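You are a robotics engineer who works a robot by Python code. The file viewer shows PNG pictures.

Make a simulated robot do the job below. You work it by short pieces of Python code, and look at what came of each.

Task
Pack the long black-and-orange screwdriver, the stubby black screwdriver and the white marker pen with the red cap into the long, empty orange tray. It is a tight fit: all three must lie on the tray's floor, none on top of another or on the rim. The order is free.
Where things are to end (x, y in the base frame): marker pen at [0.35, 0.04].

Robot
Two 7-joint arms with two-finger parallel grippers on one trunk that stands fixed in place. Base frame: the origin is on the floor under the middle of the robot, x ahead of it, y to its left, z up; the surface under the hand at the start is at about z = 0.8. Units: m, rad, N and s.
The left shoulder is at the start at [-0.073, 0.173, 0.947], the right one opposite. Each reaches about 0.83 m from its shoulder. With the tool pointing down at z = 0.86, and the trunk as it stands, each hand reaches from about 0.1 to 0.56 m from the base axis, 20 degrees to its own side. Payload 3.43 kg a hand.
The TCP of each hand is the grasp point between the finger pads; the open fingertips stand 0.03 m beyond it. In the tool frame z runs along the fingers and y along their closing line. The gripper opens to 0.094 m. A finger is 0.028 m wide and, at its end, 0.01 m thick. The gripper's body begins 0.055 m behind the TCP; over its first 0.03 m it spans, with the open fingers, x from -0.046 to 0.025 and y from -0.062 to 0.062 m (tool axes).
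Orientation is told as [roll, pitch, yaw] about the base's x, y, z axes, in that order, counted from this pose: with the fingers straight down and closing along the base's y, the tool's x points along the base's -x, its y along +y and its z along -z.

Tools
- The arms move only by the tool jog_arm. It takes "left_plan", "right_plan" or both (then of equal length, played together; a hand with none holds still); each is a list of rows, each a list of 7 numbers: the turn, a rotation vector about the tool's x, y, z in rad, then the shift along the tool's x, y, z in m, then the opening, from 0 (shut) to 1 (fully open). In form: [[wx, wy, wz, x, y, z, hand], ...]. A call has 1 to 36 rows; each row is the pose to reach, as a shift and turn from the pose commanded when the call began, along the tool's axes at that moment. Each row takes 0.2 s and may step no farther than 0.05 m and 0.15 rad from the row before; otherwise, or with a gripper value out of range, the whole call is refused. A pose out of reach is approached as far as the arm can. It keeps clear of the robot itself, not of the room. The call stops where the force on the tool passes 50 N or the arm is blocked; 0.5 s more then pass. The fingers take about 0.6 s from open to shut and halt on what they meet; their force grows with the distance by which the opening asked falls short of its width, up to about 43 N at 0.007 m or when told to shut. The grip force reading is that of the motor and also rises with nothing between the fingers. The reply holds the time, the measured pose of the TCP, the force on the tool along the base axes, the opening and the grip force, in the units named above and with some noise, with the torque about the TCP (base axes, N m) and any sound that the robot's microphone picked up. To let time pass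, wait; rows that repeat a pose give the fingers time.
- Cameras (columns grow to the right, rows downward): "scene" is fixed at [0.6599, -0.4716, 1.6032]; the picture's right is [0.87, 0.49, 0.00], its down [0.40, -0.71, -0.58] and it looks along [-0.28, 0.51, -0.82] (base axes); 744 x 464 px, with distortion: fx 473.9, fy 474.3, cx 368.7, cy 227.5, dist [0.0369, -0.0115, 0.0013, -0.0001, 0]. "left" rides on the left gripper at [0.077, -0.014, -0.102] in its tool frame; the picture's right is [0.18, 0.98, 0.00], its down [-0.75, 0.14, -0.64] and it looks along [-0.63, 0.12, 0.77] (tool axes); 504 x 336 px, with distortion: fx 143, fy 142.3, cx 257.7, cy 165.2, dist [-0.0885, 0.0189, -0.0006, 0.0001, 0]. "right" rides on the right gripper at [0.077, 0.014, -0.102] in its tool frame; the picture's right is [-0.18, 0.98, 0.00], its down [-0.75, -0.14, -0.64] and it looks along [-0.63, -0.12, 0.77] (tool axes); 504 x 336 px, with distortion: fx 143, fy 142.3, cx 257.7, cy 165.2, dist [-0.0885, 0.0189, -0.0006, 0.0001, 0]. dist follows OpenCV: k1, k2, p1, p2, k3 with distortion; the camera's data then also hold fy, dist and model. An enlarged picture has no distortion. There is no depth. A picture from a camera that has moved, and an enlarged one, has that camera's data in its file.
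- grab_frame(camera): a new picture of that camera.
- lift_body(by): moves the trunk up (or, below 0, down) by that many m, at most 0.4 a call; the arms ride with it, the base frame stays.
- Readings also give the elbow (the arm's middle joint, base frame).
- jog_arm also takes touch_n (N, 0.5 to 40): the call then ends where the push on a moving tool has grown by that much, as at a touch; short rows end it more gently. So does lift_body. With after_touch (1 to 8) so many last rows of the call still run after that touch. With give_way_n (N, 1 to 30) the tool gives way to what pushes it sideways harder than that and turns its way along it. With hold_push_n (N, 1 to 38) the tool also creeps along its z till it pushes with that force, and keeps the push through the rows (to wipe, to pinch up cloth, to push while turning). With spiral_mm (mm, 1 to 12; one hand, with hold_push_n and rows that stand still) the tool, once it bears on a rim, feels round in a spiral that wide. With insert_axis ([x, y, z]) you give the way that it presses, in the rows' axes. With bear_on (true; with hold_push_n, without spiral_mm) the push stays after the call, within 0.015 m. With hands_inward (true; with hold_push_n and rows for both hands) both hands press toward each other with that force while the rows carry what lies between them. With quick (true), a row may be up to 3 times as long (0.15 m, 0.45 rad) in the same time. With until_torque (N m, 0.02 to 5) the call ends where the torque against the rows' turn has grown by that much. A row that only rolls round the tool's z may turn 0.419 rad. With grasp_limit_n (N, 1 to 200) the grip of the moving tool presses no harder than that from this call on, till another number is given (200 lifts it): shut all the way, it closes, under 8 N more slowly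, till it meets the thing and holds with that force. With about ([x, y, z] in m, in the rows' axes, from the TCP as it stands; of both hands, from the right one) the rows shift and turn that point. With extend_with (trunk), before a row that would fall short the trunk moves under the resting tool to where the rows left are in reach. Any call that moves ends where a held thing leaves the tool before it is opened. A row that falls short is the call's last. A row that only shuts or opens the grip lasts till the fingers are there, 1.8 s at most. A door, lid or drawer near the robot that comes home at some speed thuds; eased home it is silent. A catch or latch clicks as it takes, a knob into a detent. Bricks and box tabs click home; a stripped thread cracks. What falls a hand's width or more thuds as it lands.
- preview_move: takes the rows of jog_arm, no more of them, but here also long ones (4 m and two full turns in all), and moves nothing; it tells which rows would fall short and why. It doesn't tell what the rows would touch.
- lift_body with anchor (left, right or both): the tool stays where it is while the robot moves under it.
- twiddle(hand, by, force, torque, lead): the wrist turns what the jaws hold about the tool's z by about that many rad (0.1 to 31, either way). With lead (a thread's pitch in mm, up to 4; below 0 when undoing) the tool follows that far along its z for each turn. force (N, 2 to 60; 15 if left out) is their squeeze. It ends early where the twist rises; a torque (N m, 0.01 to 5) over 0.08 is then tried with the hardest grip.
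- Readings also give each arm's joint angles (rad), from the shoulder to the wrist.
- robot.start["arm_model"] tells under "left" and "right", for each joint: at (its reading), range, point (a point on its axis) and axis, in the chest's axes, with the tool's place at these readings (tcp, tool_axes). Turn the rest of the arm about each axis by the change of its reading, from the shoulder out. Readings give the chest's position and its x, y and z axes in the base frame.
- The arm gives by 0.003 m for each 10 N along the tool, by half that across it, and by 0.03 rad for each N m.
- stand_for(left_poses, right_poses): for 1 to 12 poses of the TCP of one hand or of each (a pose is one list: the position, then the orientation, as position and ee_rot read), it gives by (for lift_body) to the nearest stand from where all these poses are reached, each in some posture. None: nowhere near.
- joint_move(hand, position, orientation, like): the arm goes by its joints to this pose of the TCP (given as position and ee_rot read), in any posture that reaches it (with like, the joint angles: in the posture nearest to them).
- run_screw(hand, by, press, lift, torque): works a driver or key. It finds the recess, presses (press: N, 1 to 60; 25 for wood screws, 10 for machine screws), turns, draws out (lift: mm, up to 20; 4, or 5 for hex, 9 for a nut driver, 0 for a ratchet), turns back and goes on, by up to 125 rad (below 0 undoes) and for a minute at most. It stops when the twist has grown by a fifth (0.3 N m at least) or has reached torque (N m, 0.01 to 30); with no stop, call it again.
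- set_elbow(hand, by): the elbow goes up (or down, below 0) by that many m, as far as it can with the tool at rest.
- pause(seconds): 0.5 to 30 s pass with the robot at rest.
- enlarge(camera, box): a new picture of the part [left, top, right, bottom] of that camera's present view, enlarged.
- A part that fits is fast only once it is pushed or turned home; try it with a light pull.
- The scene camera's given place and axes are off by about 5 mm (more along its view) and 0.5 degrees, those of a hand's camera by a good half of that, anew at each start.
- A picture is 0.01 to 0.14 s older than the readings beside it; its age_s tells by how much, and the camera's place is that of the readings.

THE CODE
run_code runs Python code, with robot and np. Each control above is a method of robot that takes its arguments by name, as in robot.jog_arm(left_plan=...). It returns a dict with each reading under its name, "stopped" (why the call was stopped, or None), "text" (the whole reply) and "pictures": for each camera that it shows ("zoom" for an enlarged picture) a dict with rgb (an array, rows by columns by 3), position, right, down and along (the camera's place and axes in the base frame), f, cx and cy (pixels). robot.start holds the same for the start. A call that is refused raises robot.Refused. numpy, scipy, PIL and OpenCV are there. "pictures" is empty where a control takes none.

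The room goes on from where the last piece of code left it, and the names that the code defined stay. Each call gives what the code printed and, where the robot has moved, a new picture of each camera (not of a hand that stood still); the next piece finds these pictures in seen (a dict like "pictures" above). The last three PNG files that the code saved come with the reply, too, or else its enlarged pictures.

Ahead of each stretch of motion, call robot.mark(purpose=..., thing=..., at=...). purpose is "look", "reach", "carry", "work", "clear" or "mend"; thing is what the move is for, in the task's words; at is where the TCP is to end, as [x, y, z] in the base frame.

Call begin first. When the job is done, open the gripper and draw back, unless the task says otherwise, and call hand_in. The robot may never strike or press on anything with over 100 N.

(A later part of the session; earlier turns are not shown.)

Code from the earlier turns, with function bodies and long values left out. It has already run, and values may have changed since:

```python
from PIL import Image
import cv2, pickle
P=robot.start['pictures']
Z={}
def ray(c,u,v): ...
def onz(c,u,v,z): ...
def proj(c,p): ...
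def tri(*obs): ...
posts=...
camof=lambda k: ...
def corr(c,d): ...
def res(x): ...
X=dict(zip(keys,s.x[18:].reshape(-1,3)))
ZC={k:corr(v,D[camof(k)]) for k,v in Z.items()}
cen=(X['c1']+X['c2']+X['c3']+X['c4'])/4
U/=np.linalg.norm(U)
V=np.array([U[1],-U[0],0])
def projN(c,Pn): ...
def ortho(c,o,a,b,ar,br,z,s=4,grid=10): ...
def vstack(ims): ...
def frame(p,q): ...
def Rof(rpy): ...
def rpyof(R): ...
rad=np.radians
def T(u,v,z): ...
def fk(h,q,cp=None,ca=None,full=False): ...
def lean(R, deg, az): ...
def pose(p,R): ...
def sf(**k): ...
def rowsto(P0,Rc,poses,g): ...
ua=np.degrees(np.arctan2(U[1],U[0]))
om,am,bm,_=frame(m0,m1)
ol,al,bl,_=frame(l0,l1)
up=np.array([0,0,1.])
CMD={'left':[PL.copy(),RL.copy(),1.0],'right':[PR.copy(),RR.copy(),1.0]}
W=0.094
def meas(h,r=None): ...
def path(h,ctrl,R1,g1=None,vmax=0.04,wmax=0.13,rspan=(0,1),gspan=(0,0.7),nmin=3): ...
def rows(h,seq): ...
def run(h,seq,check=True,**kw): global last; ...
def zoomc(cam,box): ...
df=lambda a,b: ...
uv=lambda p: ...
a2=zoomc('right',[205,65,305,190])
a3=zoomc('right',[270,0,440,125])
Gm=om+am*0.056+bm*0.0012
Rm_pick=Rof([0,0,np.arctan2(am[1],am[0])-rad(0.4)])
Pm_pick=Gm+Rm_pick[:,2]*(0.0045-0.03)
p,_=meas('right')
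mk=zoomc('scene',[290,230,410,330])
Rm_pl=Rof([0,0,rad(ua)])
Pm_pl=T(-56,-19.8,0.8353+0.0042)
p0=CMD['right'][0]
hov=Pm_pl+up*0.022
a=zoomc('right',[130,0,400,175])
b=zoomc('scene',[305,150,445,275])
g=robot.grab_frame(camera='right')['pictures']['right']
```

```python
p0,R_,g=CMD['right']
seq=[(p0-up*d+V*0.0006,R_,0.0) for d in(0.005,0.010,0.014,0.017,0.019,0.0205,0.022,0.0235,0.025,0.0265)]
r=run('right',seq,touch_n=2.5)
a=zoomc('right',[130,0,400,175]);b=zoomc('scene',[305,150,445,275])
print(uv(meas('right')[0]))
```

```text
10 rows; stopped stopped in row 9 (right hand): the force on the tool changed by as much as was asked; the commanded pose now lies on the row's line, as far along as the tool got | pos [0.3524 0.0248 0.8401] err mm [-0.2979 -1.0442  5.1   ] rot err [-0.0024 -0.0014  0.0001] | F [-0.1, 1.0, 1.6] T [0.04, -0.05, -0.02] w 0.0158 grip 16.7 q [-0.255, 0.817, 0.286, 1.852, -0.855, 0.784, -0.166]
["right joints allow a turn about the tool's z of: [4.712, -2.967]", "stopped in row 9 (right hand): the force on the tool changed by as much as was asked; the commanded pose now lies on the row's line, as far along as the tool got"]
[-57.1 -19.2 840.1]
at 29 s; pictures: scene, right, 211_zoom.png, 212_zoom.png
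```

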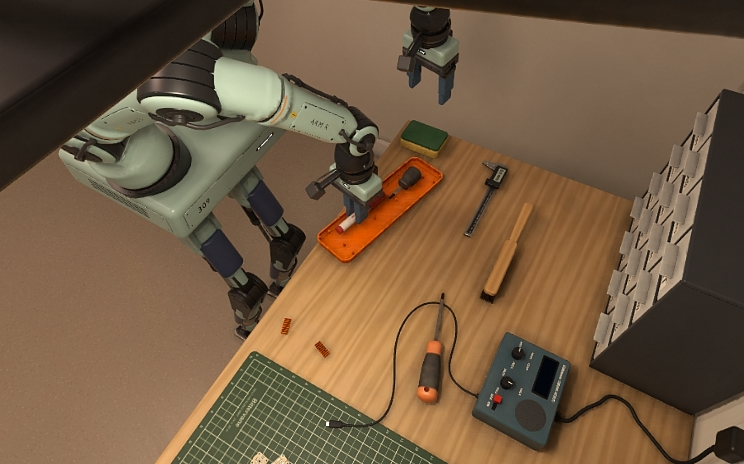

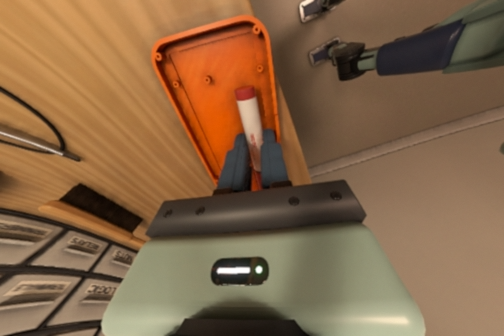

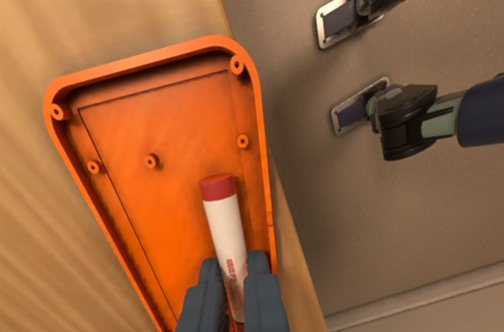

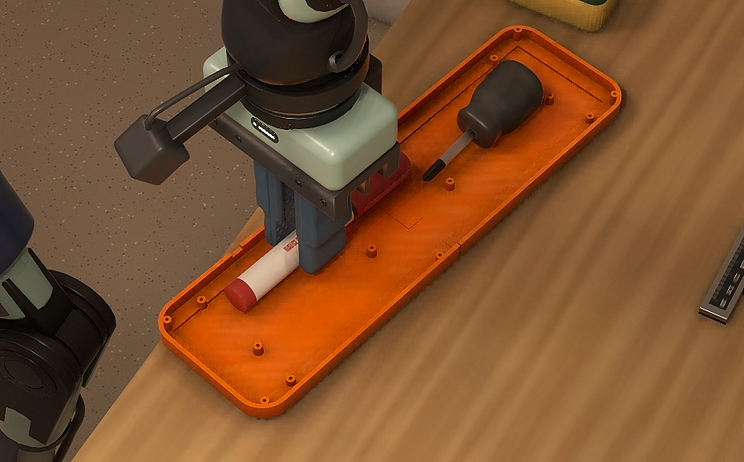

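```python
p0,R_,g=CMD['right']
robot.mark(purpose='clear',thing='white marker pen with the red cap',at=[float(x) for x in p0+up*0.035])
g1=0.0215/W
r=run('right',[(p0,R_,g1)]+[(p0,R_,g1)]+[(p0+up*d,R_,g1) for d in(0.006,0.018,0.035)],check=False)
Gl=ol+al*0.052-bl*0.0012;Gl[2]=0.8162
Rl_pick=lean(Rof([0,0,rad(105.7)]),15,15.7);Pl_pick=Gl+Rl_pick[:,2]*(0.005-0.03)
pre=Pl_pick-0.042*Rl_pick[:,2]
robot.mark(purpose='reach',thing='long black-and-orange screwdriver',at=[float(x) for x in Pl_pick])
p0=CMD['right'][0]
r=run('right',path('right',[p0+up*0.05+(pre-p0)*0.1,pre-0.06*Rl_pick[:,2],pre],Rl_pick,0.048/W,gspan=(0.15,0.7)))
a=zoomc('right',[190,30,330,190]);lg=zoomc('scene',[360,280,500,420]);b=zoomc('scene',[305,150,445,275])
vstack([ortho(c_,ol,al,bl,(-15,230),(-35,35),0.816,s=5) for c_ in(lg,a)]).save('a.png')
Image.fromarray(b['rgb']).save('b.png')
print((a['position']-ol)@al,(a['position']-ol)@bl,a['position'])
```

```text
5 rows; stopped None | pos [0.3519 0.0236 0.8752] err mm [-0.5 -1.2  0.1] rot err [-0.001   0.0002 -0.    ] | F [0.2, -0.1, 0.0] T [0.02, 0.02, -0.02] w 0.0217 grip 0.1 q [-0.253, 0.745, 0.326, 1.85, -0.798, 0.855, -0.208]
["right joints allow a turn about the tool's z of: [4.712, -2.967]"]
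11 rows; stopped None | pos [ 0.6022 -0.2002  0.881 ] err mm [-1.3592  0.8051  0.083 ] rot err [-0.0005  0.0017  0.0002] | F [-0.2, 0.9, -0.6] T [0.0, -0.03, 0.03] w 0.0481 grip 0.1 q [0.222, 1.002, 0.459, 0.958, -0.784, 0.993, -1.573]
["right joints allow a turn about the tool's z of: [5.236, -1.571]"]
-0.024989882912396174 -0.06032923908531665 [ 0.5851 -0.2868  0.9743]
at 34 s; pictures: scene, right, a.png, b.png
```

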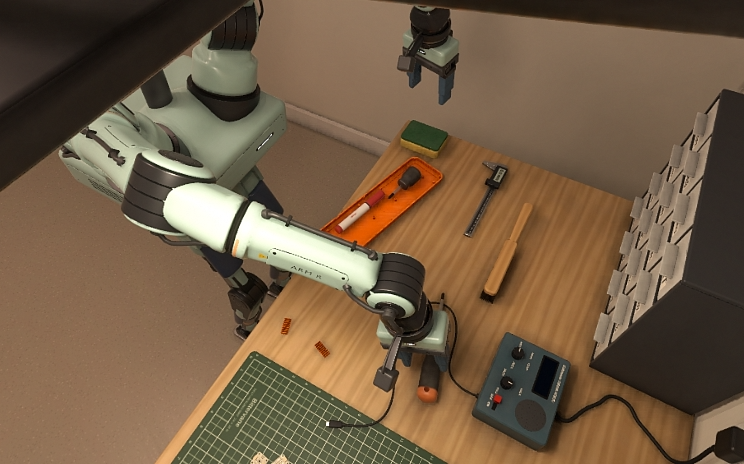

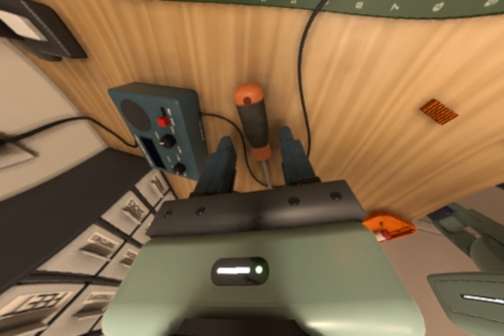

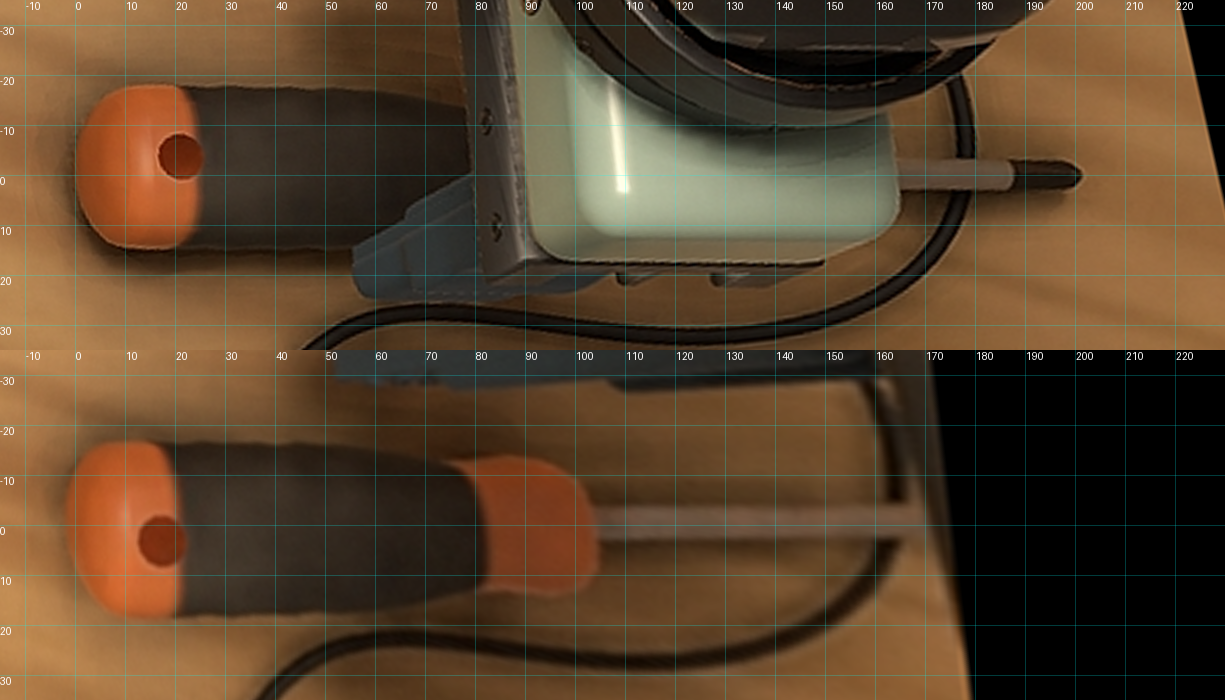

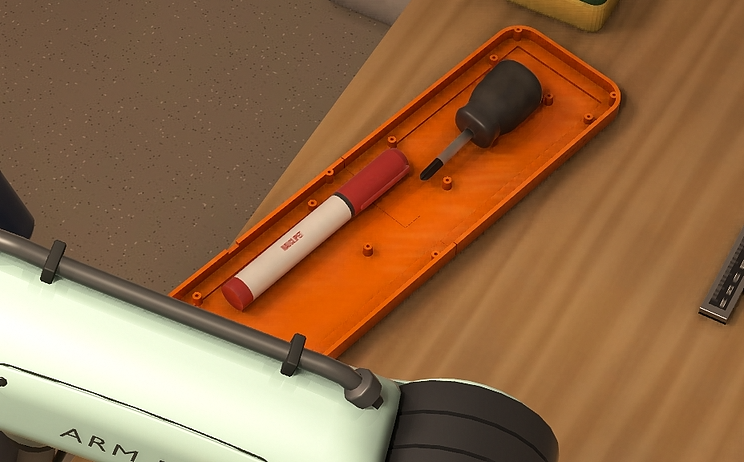

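```python
CMD['right'][0]=0.5*(CMD['right'][0]+meas('right')[0])
Gl=ol+al*0.052+bl*0.0004;Gl[2]=0.817
Rl_pick=lean(Rof([0,0,rad(105.4)]),15,15.4);Pl_pick=Gl+Rl_pick[:,2]*(0.005-0.03);print(Pl_pick)
robot.mark(purpose='reach',thing='long black-and-orange screwdriver',at=[float(x) for x in Pl_pick])
r=run('right',path('right',[Pl_pick-0.025*Rl_pick[:,2],Pl_pick],Rl_pick,0.042/W,vmax=0.02,gspan=(0.2,1)))
a0=zoomc('right',[190,40,330,190])
p,_=meas('right')
if r is not None and not r['stopped'] and np.linalg.norm(p-Pl_pick)<0.003:
    r=run('right',[(CMD['right'][0],CMD['right'][1],0.0)],check=False,grasp_limit_n=35)
a1=zoomc('right',[190,40,330,190]);lg=zoomc('scene',[360,280,500,420])
```

```text
[ 0.6156 -0.1976  0.8411]
5 rows; stopped None | pos [ 0.6154 -0.1987  0.84  ] err mm [-0.1507 -1.118  -1.1481] rot err [-0.001   0.0037 -0.0066] | F [-0.4, -0.1, 0.4] T [0.0, 0.0, 0.02] w 0.0419 grip 0.1 q [0.208, 1.119, 0.442, 0.841, -0.791, 0.972, -1.595]
["right joints allow a turn about the tool's z of: [5.061, -1.396]"]
1 rows; stopped None | pos [ 0.6154 -0.1987  0.8398] err mm [-0.1507 -1.118  -1.3481] rot err [-0.0013  0.0046 -0.0036] | F [-0.1, -0.2, -1.0] T [-0.01, 0.03, 0.0] w 0.0317 grip 33.9 q [0.208, 1.119, 0.44, 0.841, -0.791, 0.972, -1.595]
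["right joints allow a turn about the tool's z of: [5.061, -1.396]"]
at 37 s; pictures: scene, right, 223_zoom.png, 225_zoom.png, 226_zoom.png
```

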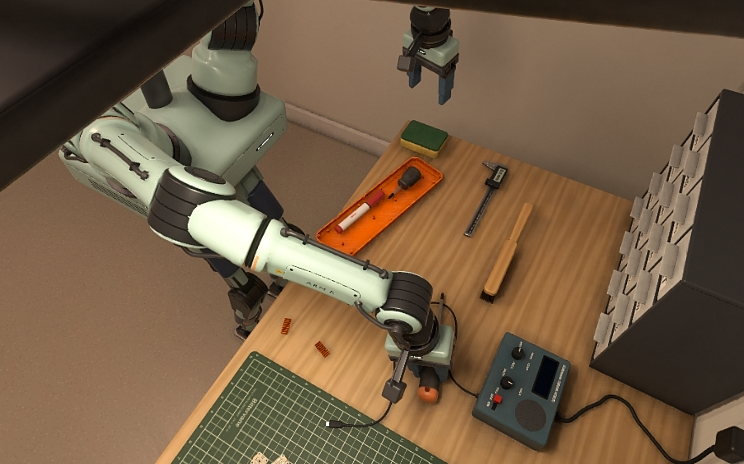

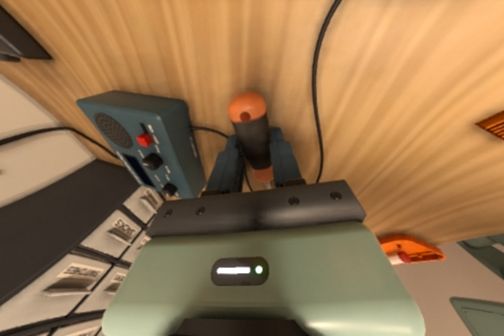

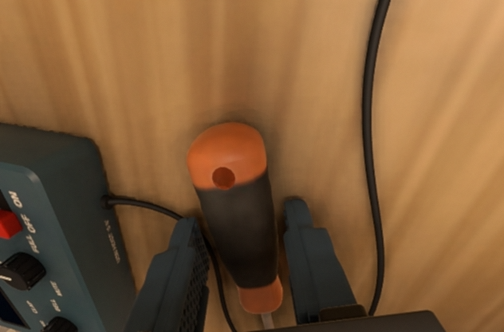

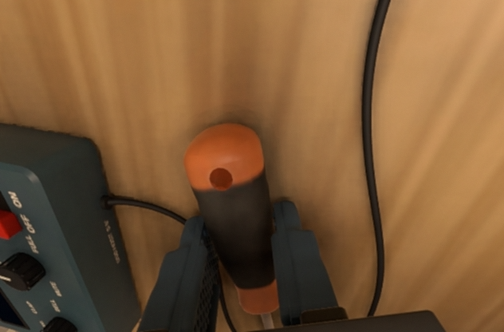

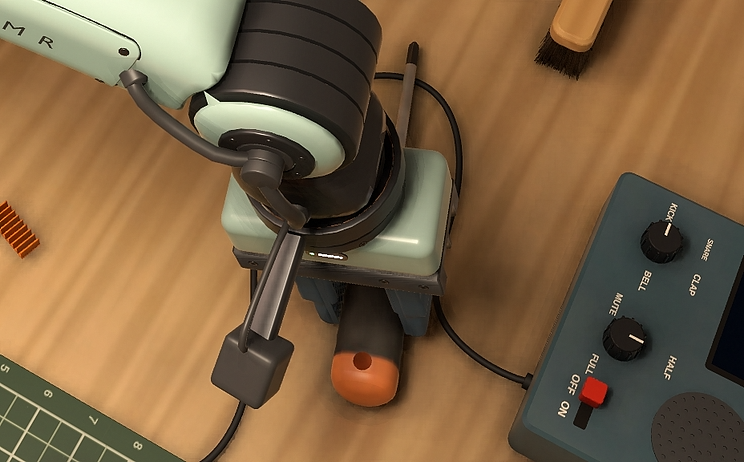

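```python
t2=zoomc('scene',[300,140,460,280])
g0=cv2.cvtColor(Z['tray']['rgb'],cv2.COLOR_RGB2GRAY);g1_=cv2.cvtColor(t2['rgb'],cv2.COLOR_RGB2GRAY)
def track(img,names):
    g1_=cv2.cvtColor(img['rgb'],cv2.COLOR_RGB2GRAY);out={}
    for k in names:
        x,y=posts[k][0];xi,yi=int(round(x)),int(round(y))
        tpl=cv2.resize(g0[yi-7:yi+9,xi-7:xi+8],None,fx=4,fy=4,interpolation=cv2.INTER_CUBIC)
        win=cv2.resize(g1_[yi-22:yi+24,xi-22:xi+23],None,fx=4,fy=4,interpolation=cv2.INTER_CUBIC)
        m=cv2.matchTemplate(win,tpl,cv2.TM_CCOEFF_NORMED);_,sc,_,loc=cv2.minMaxLoc(m)
        dx,dy=loc[0]/4-15,loc[1]/4-15
        d=onz(img,x+dx,y+dy,X[k][2])-onz(img,x,y,X[k][2]);out[k]=(d,sc)
        print(k,uv(X[k])[:2],'shift',np.round([d@U*1000,d@V*1000],1),round(sc,2))
    return out
tr=track(t2,['A','B','C','e1','e2','e3','f1','f4','c1','c2','c3','c4','m2'])
Pt,Rt=meas('right')
hole,e=tri((a1,221,178),(lg,362,361));print(hole,e,Rt.T@(hole-Pt))
tipL=onz(lg,413,42,0.8075);print(tipL,Rt.T@(tipL-Pt))
buttL=onz(lg,363,405,0.819);print(buttL,Rt.T@(buttL-Pt))
vstack([ortho(t2,cen,U,V,(-165,165),(-55,55),0.8135),ortho(a1,Pt+0.024*Rt[:,2],-Rt[:,0],-Rt[:,1],(-70,120),(-30,30),(Pt+0.024*Rt[:,2])[2],s=6)]).save('a.png')
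```

```text
A [-122.8    8.1] shift [-0.6 -3.7] 0.98
B [-33.2   8.8] shift [-0.7 -2.4] 0.96
C [33.   8.5] shift [-0.5 -1.5] 0.76
e1 [-123.1  -35.4] shift [ 0.1 -3.7] 0.92
e2 [-33.3 -35.4] shift [4.1 4.3] 0.44
e3 [ 32.7 -35.7] shift [-0.  -1.6] 0.89
f1 [-126.    35.8] shift [-0.9 -3.7] 0.96
f4 [126.9  36.2] shift [-1.1 -0.2] 0.96
c1 [-146.8  -37.4] shift [ 0. -4.] 0.96
c2 [-146.8   37.4] shift [ 5.6 -0.1] 0.21
c3 [147.4 -37.7] shift [0.1 0.1] 0.98
c4 [146.2  37.7] shift [-1.   0.2] 0.98
m2 [-13.1  40.7] shift [-1.  -2.2] 0.98
[ 0.6287 -0.2335  0.835 ] [0.001, 0.001] [ 0.037  -0.0023  0.0056]
[ 0.5773 -0.0491  0.8075] [-0.1543  0.0058  0.0319]
[ 0.6369 -0.2463  0.819 ] [ 0.0516 -0.0027  0.0222]
at 37 s; pictures: a.png
```

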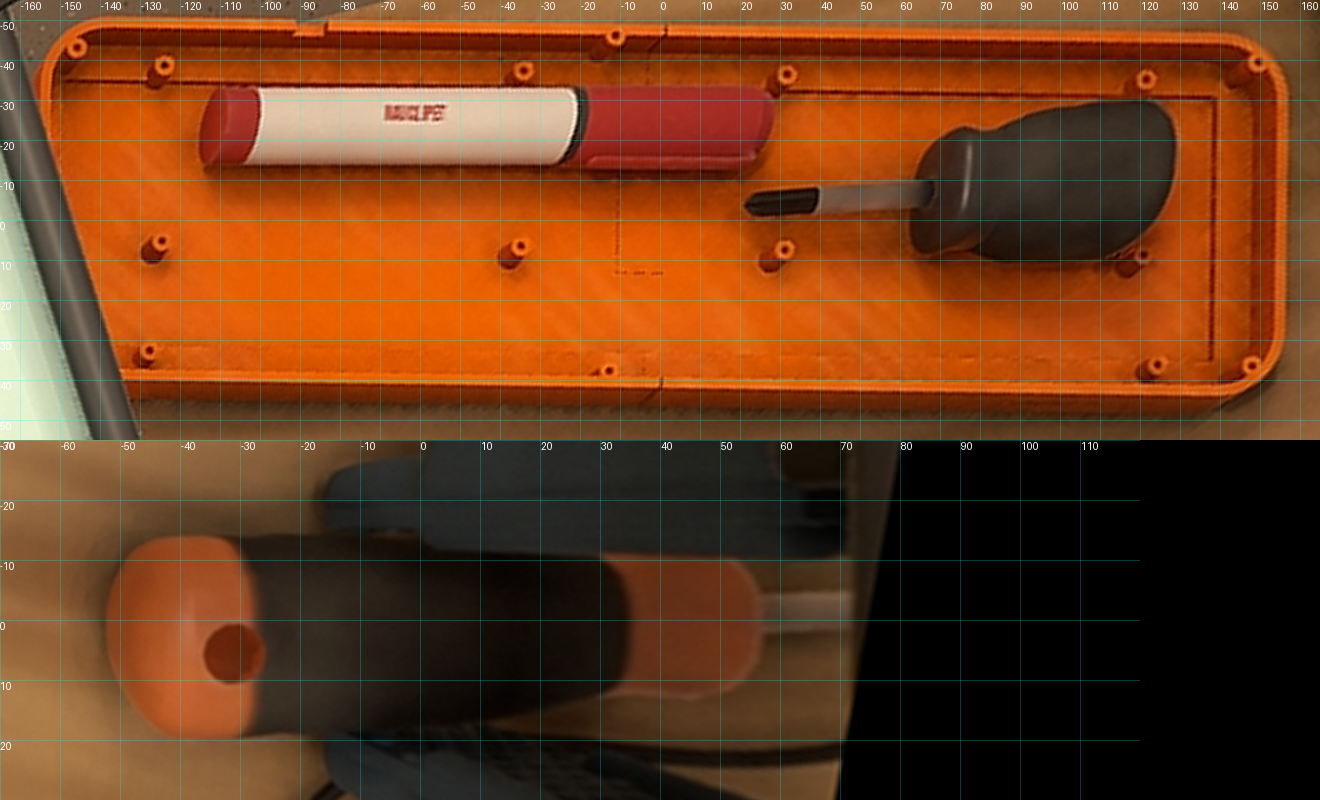

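```python
cen0,U0,V0=cen.copy(),U.copy(),V.copy()
cen=cen0-0.002*V0-0.0005*U0;U=U0+0.0138*V0;U/=np.linalg.norm(U);V=np.array([U[1],-U[0],0]);ua=np.degrees(np.arctan2(U[1],U[0]))
CMD['right'][0]=0.5*(CMD['right'][0]+meas('right')[0])
yw=ua-1.1-1.3
Rl_pl=lean(Rof([0,0,rad(yw)]),15,yw-90);Pl_pl=T(-62,21.8,0.821)-Rl_pl[:,2]*0.024;print(ua,Pl_pl)
robot.mark(purpose='carry',thing='long black-and-orange screwdriver',at=[float(x) for x in Pl_pl])
p0=CMD['right'][0];hov=Pl_pl+up*0.024
r=run('right',path('right',[p0+up*0.10+np.array([-0.015,0,0]),hov+up*0.06,hov],Rl_pl,vmax=0.035,rspan=(0.12,0.9)))
a=zoomc('right',[130,0,400,175]);b=zoomc('scene',[300,140,460,280])
g=robot.grab_frame(camera='right')['pictures']['right']
Pt,Rt=meas('right');print(uv(Pt+0.024*Rt[:,2]))
vstack([ortho(a,cen,U,V,(-165,65),(-55,55),z,s=5) for z in(0.8095,0.8165)]).save('c.png')
Image.fromarray(a['rgb']).resize((1008,664),Image.BICUBIC).save('a.png');Image.fromarray(b['rgb']).save('b.png')
```

```text
74.77665945468759 [0.382  0.0116 0.8442]
13 rows; stopped None | pos [0.384  0.0133 0.868 ] err mm [ 1.9772  1.6624 -0.1822] rot err [ 0.0069  0.0018 -0.0042] | F [-0.6, 0.0, -0.8] T [-0.02, 0.01, -0.01] w 0.0316 grip 33.3 q [-0.382, 0.731, 0.171, 1.922, -1.108, 0.73, 0.131]
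["right joints allow a turn about the tool's z of: [4.538, -3.142]"]
[-59.8  23.2 844.8]
at 40 s; pictures: scene, right, c.png, a.png, b.png
```

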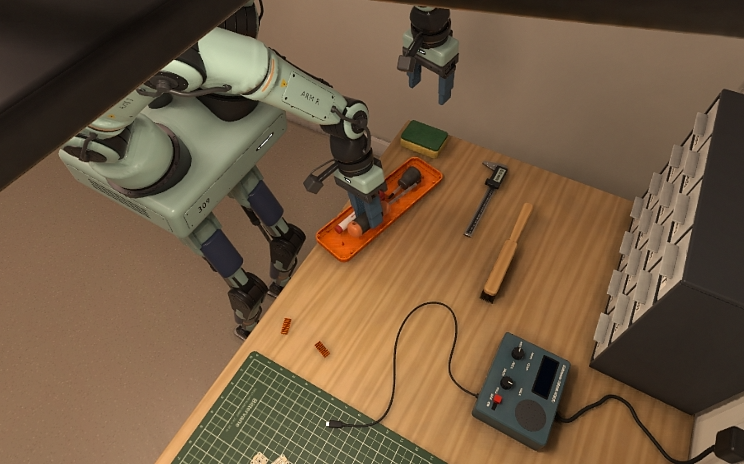

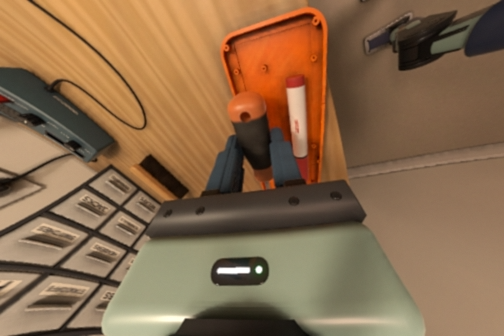

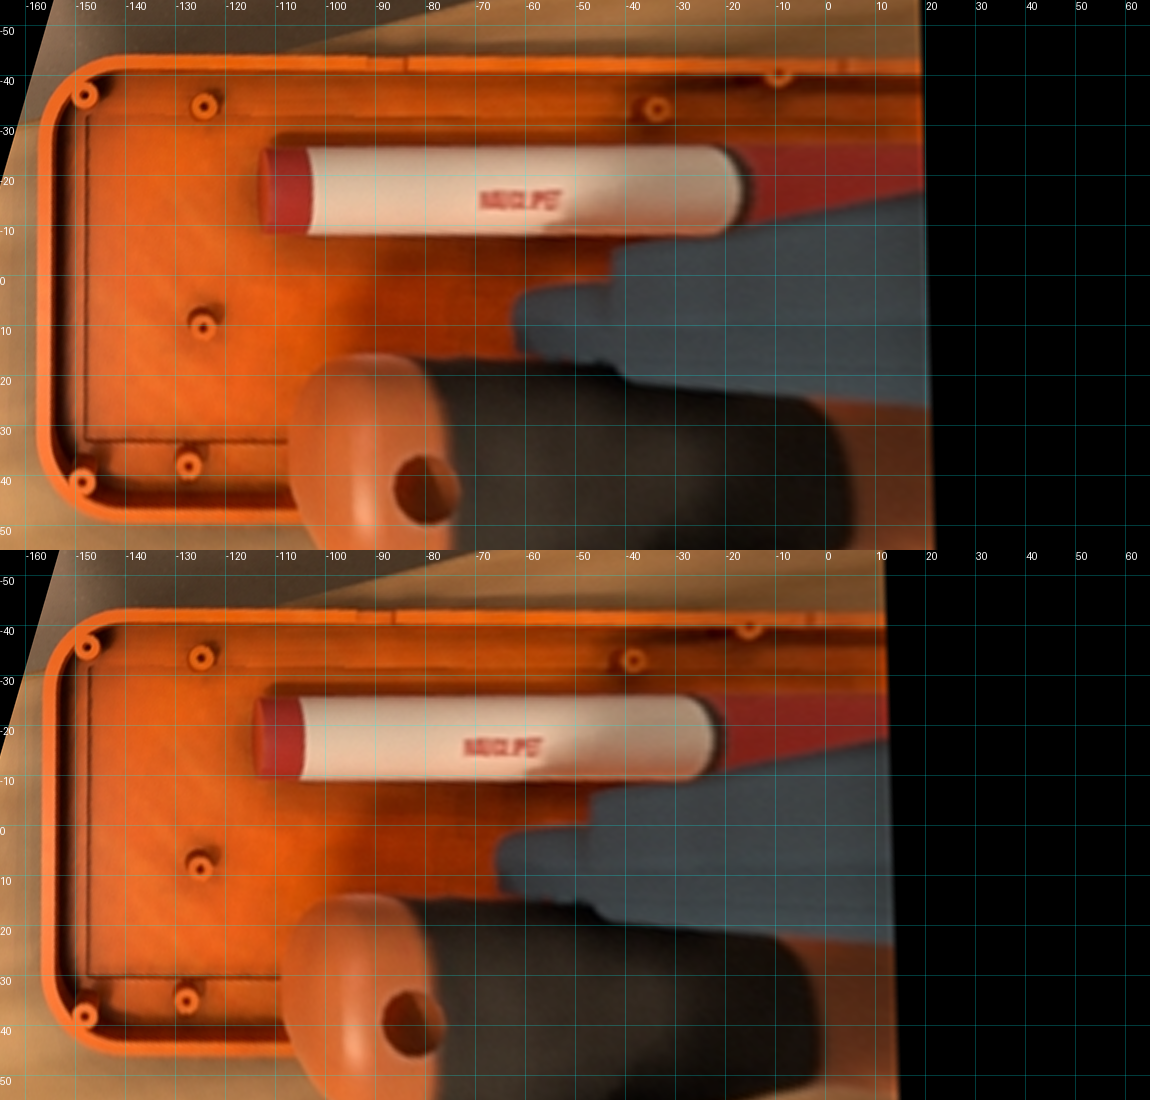

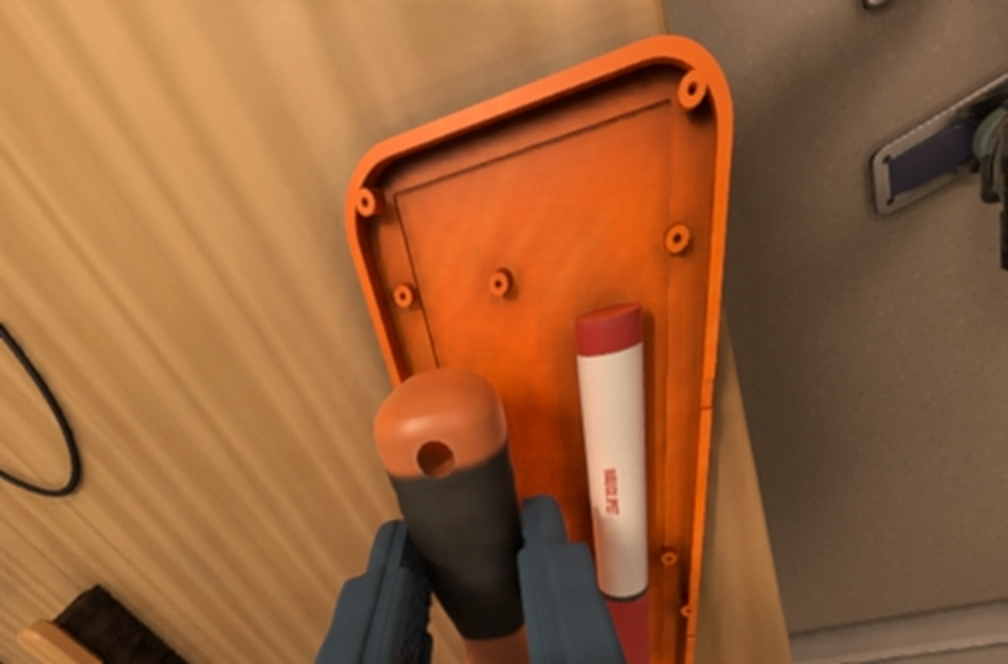

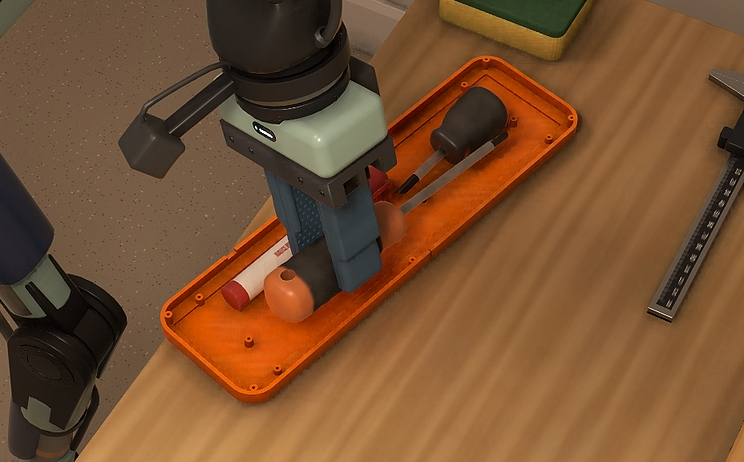

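```python
hole,e=tri((a,217.5,229.5),(b,288,274));print(uv(hole),e,Rt.T@(hole-Pt))
tipT=Pt+Rt@np.array([-0.1543,0.0058,0.0319]);print('tip pred',uv(tipT),proj(b,tipT),'seen',uv(onz(b,507,135,tipT[2])))
print('shaft base',uv(onz(b,403,209,0.8413)))
vstack([ortho(a,cen,U,V,(-135,25),(-10,50),0.846,s=6),ortho(b,cen,U,V,(-135,105),(-10,50),0.841,s=5)]).save('a.png')
```

```text
[-98.9  18.4 863. ] [0.0009, 0.0009] [ 0.0392 -0.0019  0.0054]
tip pred [ 94.6  26.7 836.6] [510.2834 131.1884] seen [ 90.6  27.3 836.6]
shaft base [ -3.1  22.7 841.3]
at 40 s; pictures: a.png
```

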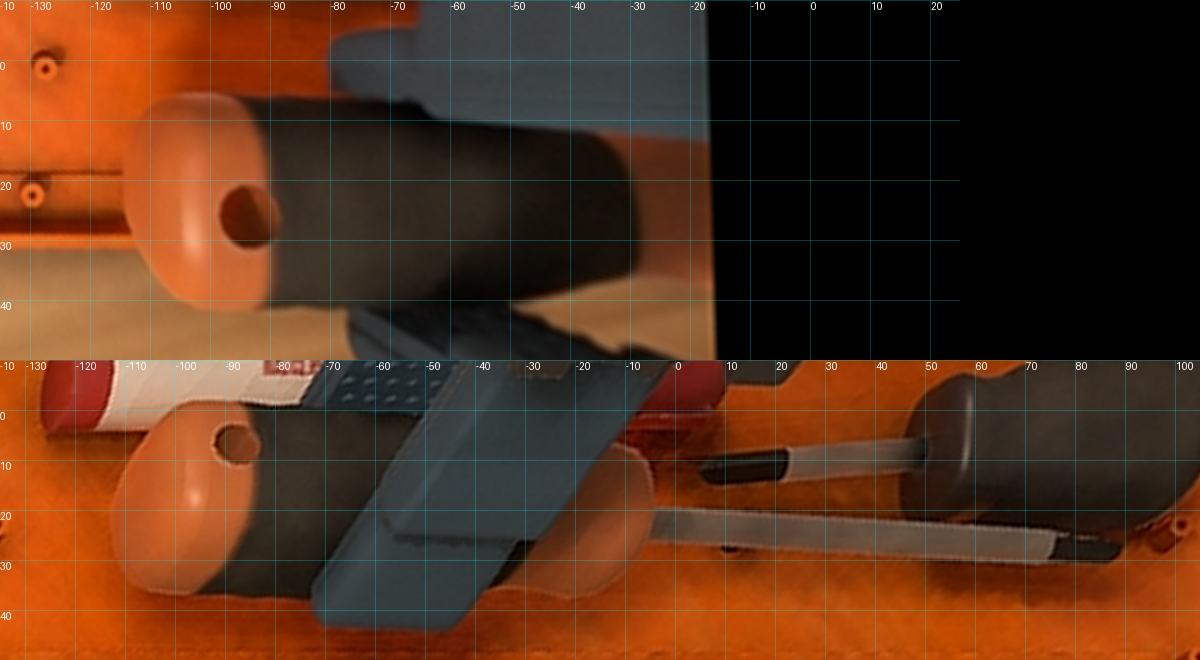

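```python
p0,R_,g=CMD['right']
seq=[(p0-up*d+V*0.0005+U*0.0005,R_,0.0) for d in(0.005,0.010,0.014,0.018,0.0205,0.022,0.0235,0.025,0.0265,0.028)]
r=run('right',seq,touch_n=2.5)
a=zoomc('right',[130,0,400,175]);b=zoomc('scene',[300,140,460,280])
Pt,Rt=meas('right');print(uv(Pt+0.024*Rt[:,2]))
```

```text
10 rows; stopped stopped in row 10 (right hand): the force on the tool changed by as much as was asked; the commanded pose now lies on the row's line, as far along as the tool got | pos [0.3833 0.0119 0.8444] err mm [ 0.6634 -0.0888  4.2178] rot err [ 0.0069  0.0018 -0.0042] | F [-0.2, -0.3, 0.4] T [-0.05, -0.01, 0.0] w 0.0316 grip 33.9 q [-0.389, 0.782, 0.136, 1.918, -1.161, 0.684, 0.18]
["right joints allow a turn about the tool's z of: [4.538, -3.316]", "stopped in row 10 (right hand): the force on the tool changed by as much as was asked; the commanded pose now lies on the row's line, as far along as the tool got"]
[-61.3  22.9 821.2]
at 43 s; pictures: scene, right, 237_zoom.png, 238_zoom.png
```

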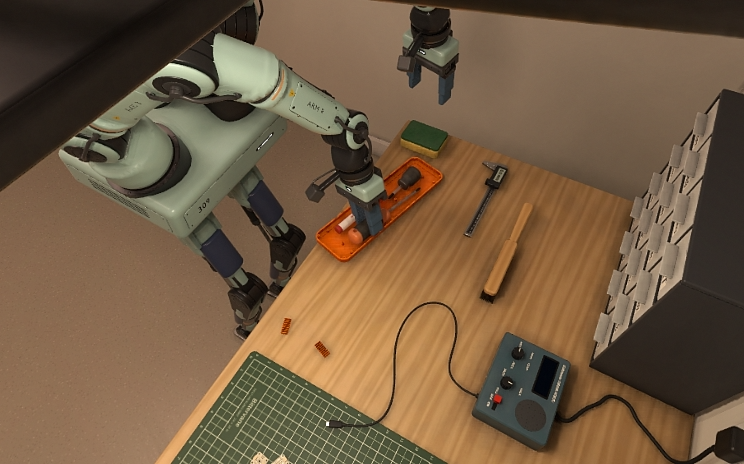

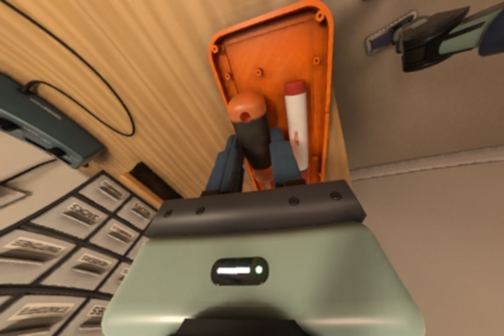

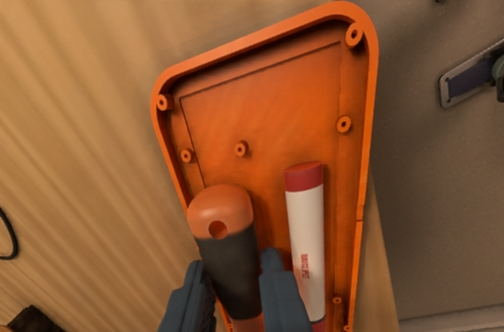

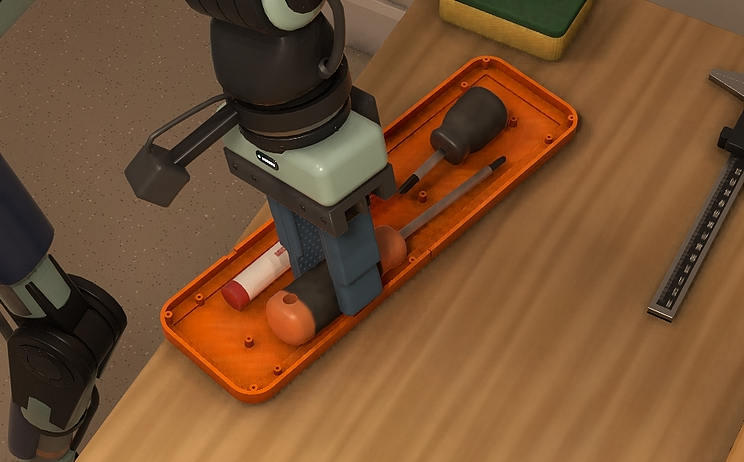

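```python
p0,R_,g=CMD['right'];zz=R_[:,2]
park=np.array([0.35,-0.15,1.0])
robot.mark(purpose='clear',thing='long black-and-orange screwdriver',at=[float(x) for x in park])
g1=0.037/W
r=run('right',[(p0,R_,g1)]*2+[(p0-zz*d,R_,g1) for d in(0.006,0.018,0.036)],check=False)
p0=CMD['right'][0]
r=run('right',path('right',[p0-zz*0.08,park],Rof([0,0,rad(yw)]),1.0,gspan=(0.15,0.9)))
b=zoomc('scene',[300,140,460,280]);a=zoomc('right',[170,70,330,190])
Image.fromarray(b['rgb']).save('a.png');Image.fromarray(a['rgb']).resize((1008,664),Image.BICUBIC).save('b.png')
vstack([ortho(c_,cen,U,V,(-165,165),(-55,55),0.8145) for c_ in(b,a)]).save('c.png')
```

```text
5 rows; stopped None | pos [0.3742 0.0139 0.878 ] err mm [-0.2935 -0.619  -1.2079] rot err [0. 0. 0.] | F [-0.1, 0.0, -0.5] T [0.04, 0.0, -0.04] w 0.037 grip 0.0 q [-0.398, 0.695, 0.178, 1.953, -1.089, 0.74, 0.134]
["right joints allow a turn about the tool's z of: [4.538, -3.142]"]
8 rows; stopped None | pos [ 0.3502 -0.1495  1.0001] err mm [0.2 0.5 0.1] rot err [-0.0019  0.0006  0.0038] | F [-0.1, 0.7, -0.9] T [-0.01, 0.02, -0.01] w 0.0941 grip 0.1 q [0.04, 0.246, 0.316, 1.937, -0.515, 1.042, -0.735]
["right joints allow a turn about the tool's z of: [3.84, -2.793]"]
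at 47 s; pictures: scene, right, a.png, b.png, c.png
```

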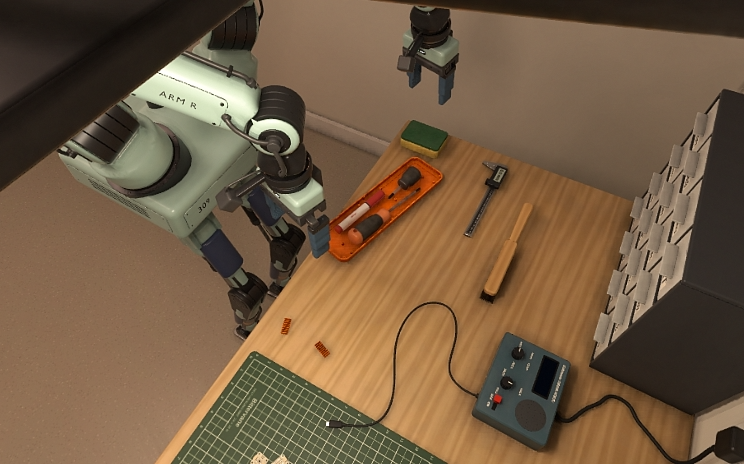

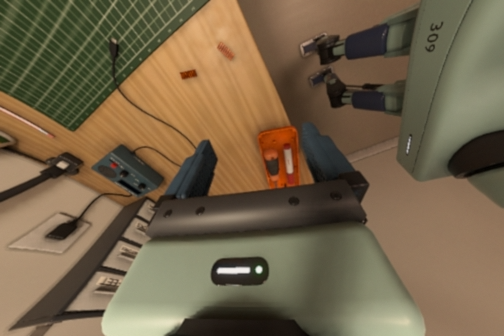

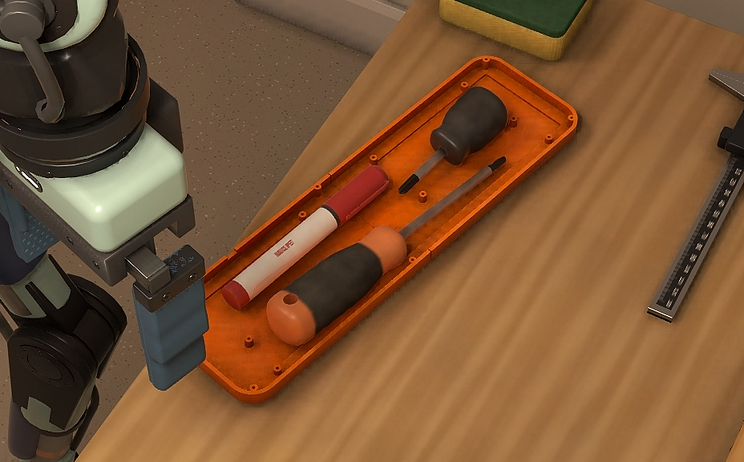

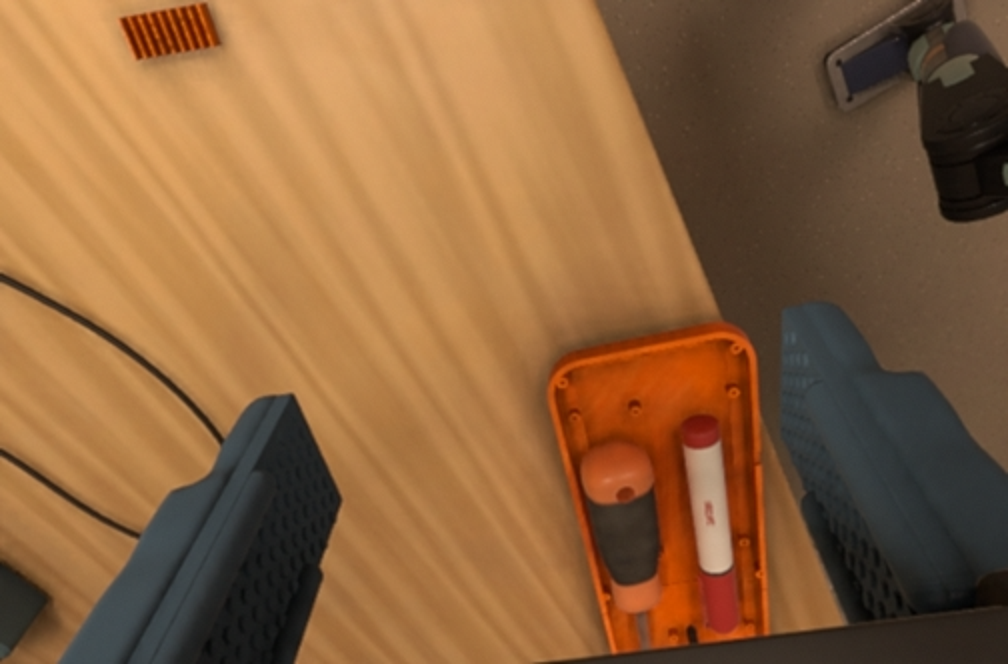

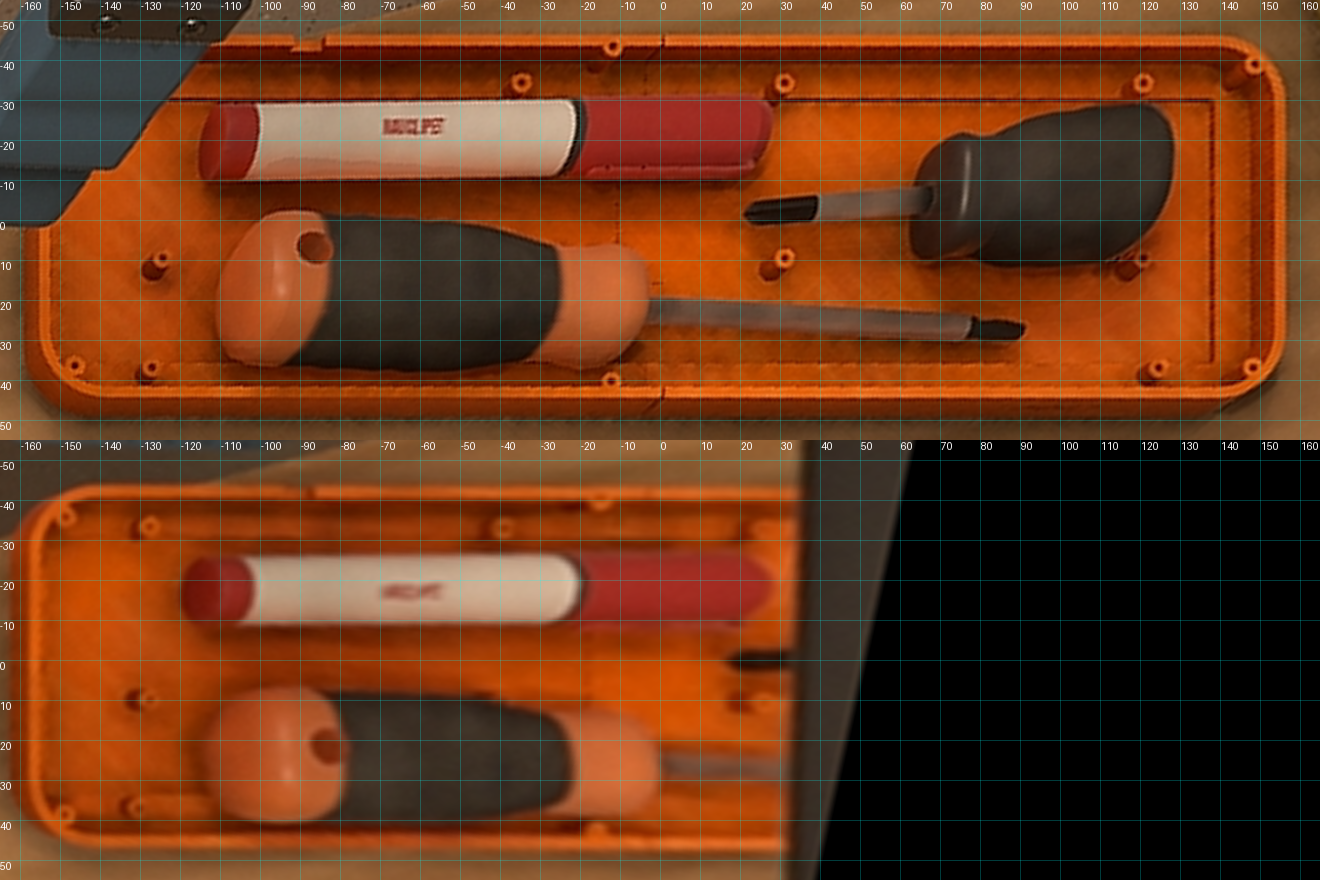

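```python
r=robot.pause(seconds=2.0);last=r
b2=zoomc('scene',[300,140,460,280]);s2=robot.grab_frame(camera='scene')['pictures']['scene']
print('marker centre',T(-44.5,-20,0.814))
print('marker text',tri((b2,284,249),(a,355,256.5)),'long hole',tri((b2,290,298),(a,313,247)))
vstack([Image.fromarray(np.hstack([b2['rgb'],df(b,b2)])),Image.fromarray(np.hstack([s2['rgb'],df(P['scene'],s2)]))]).save('a.png')
```

```text
marker centre [0.3522 0.0376 0.814 ]
marker text (array([0.3484, 0.0151, 0.8223]), [0.001, 0.001]) long hole (array([ 0.3759, -0.0249,  0.8376]), [0.0015, 0.0015])
at 49 s; pictures: scene, a.png
```

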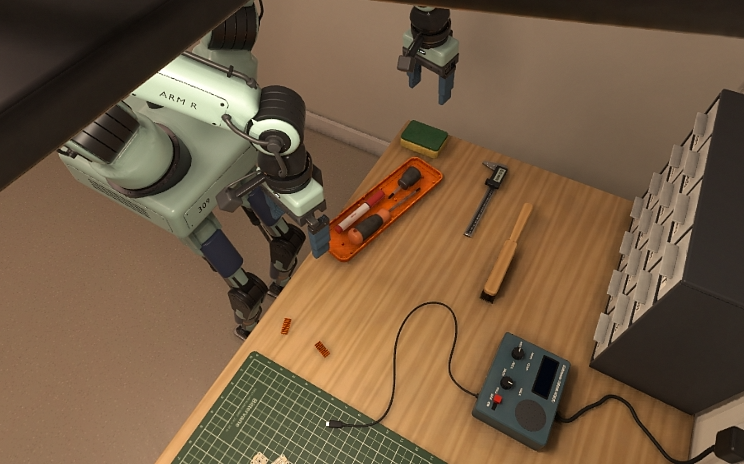

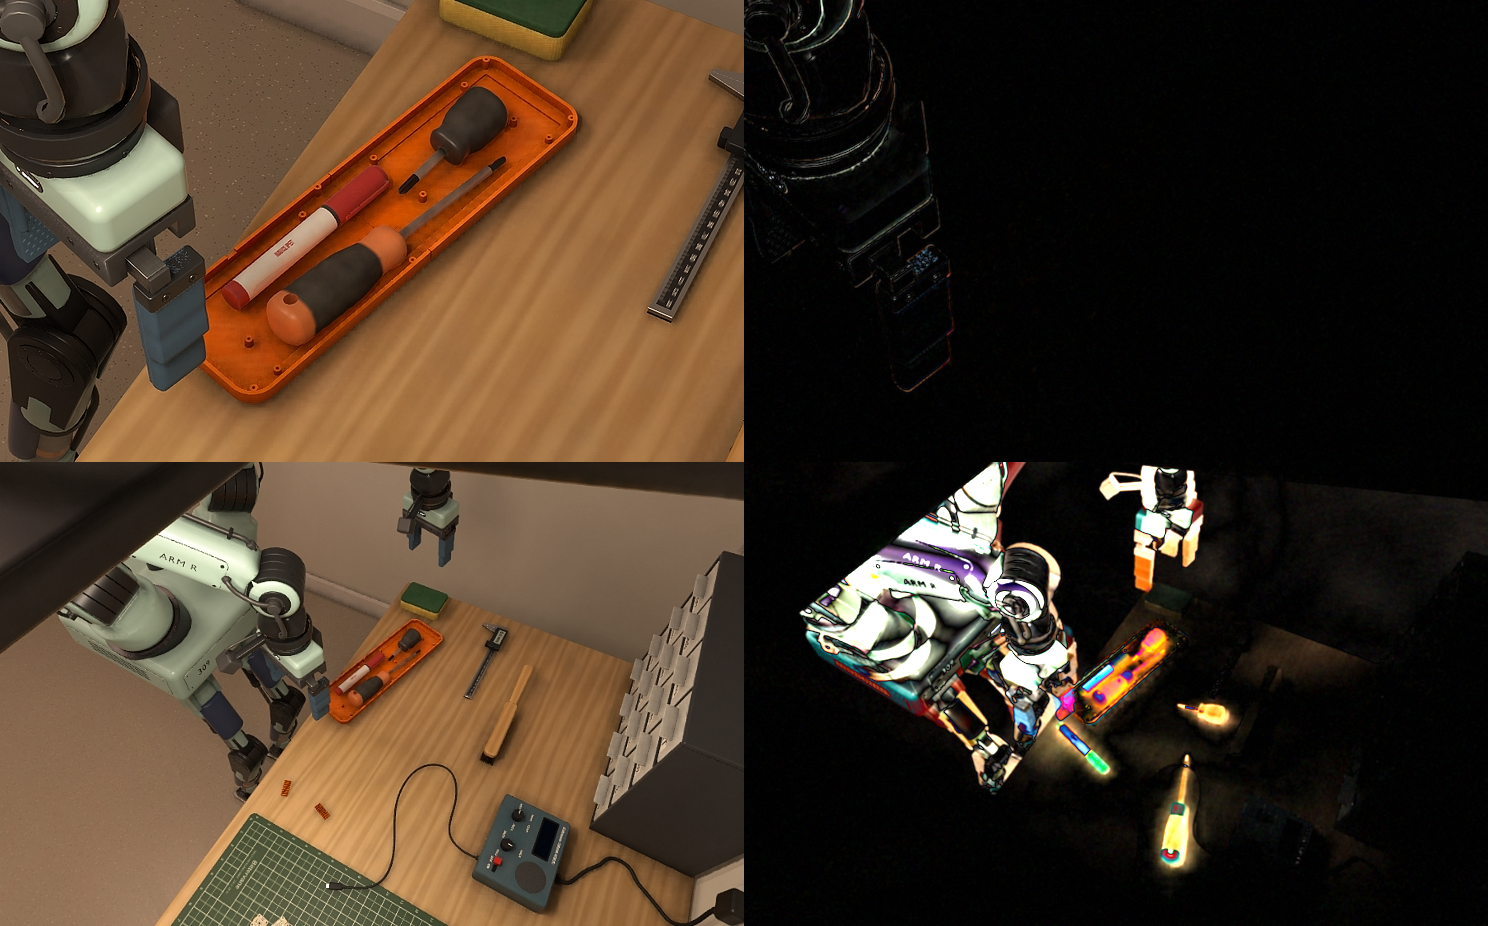

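Request:
hand_in()

```text
Handed in.
```

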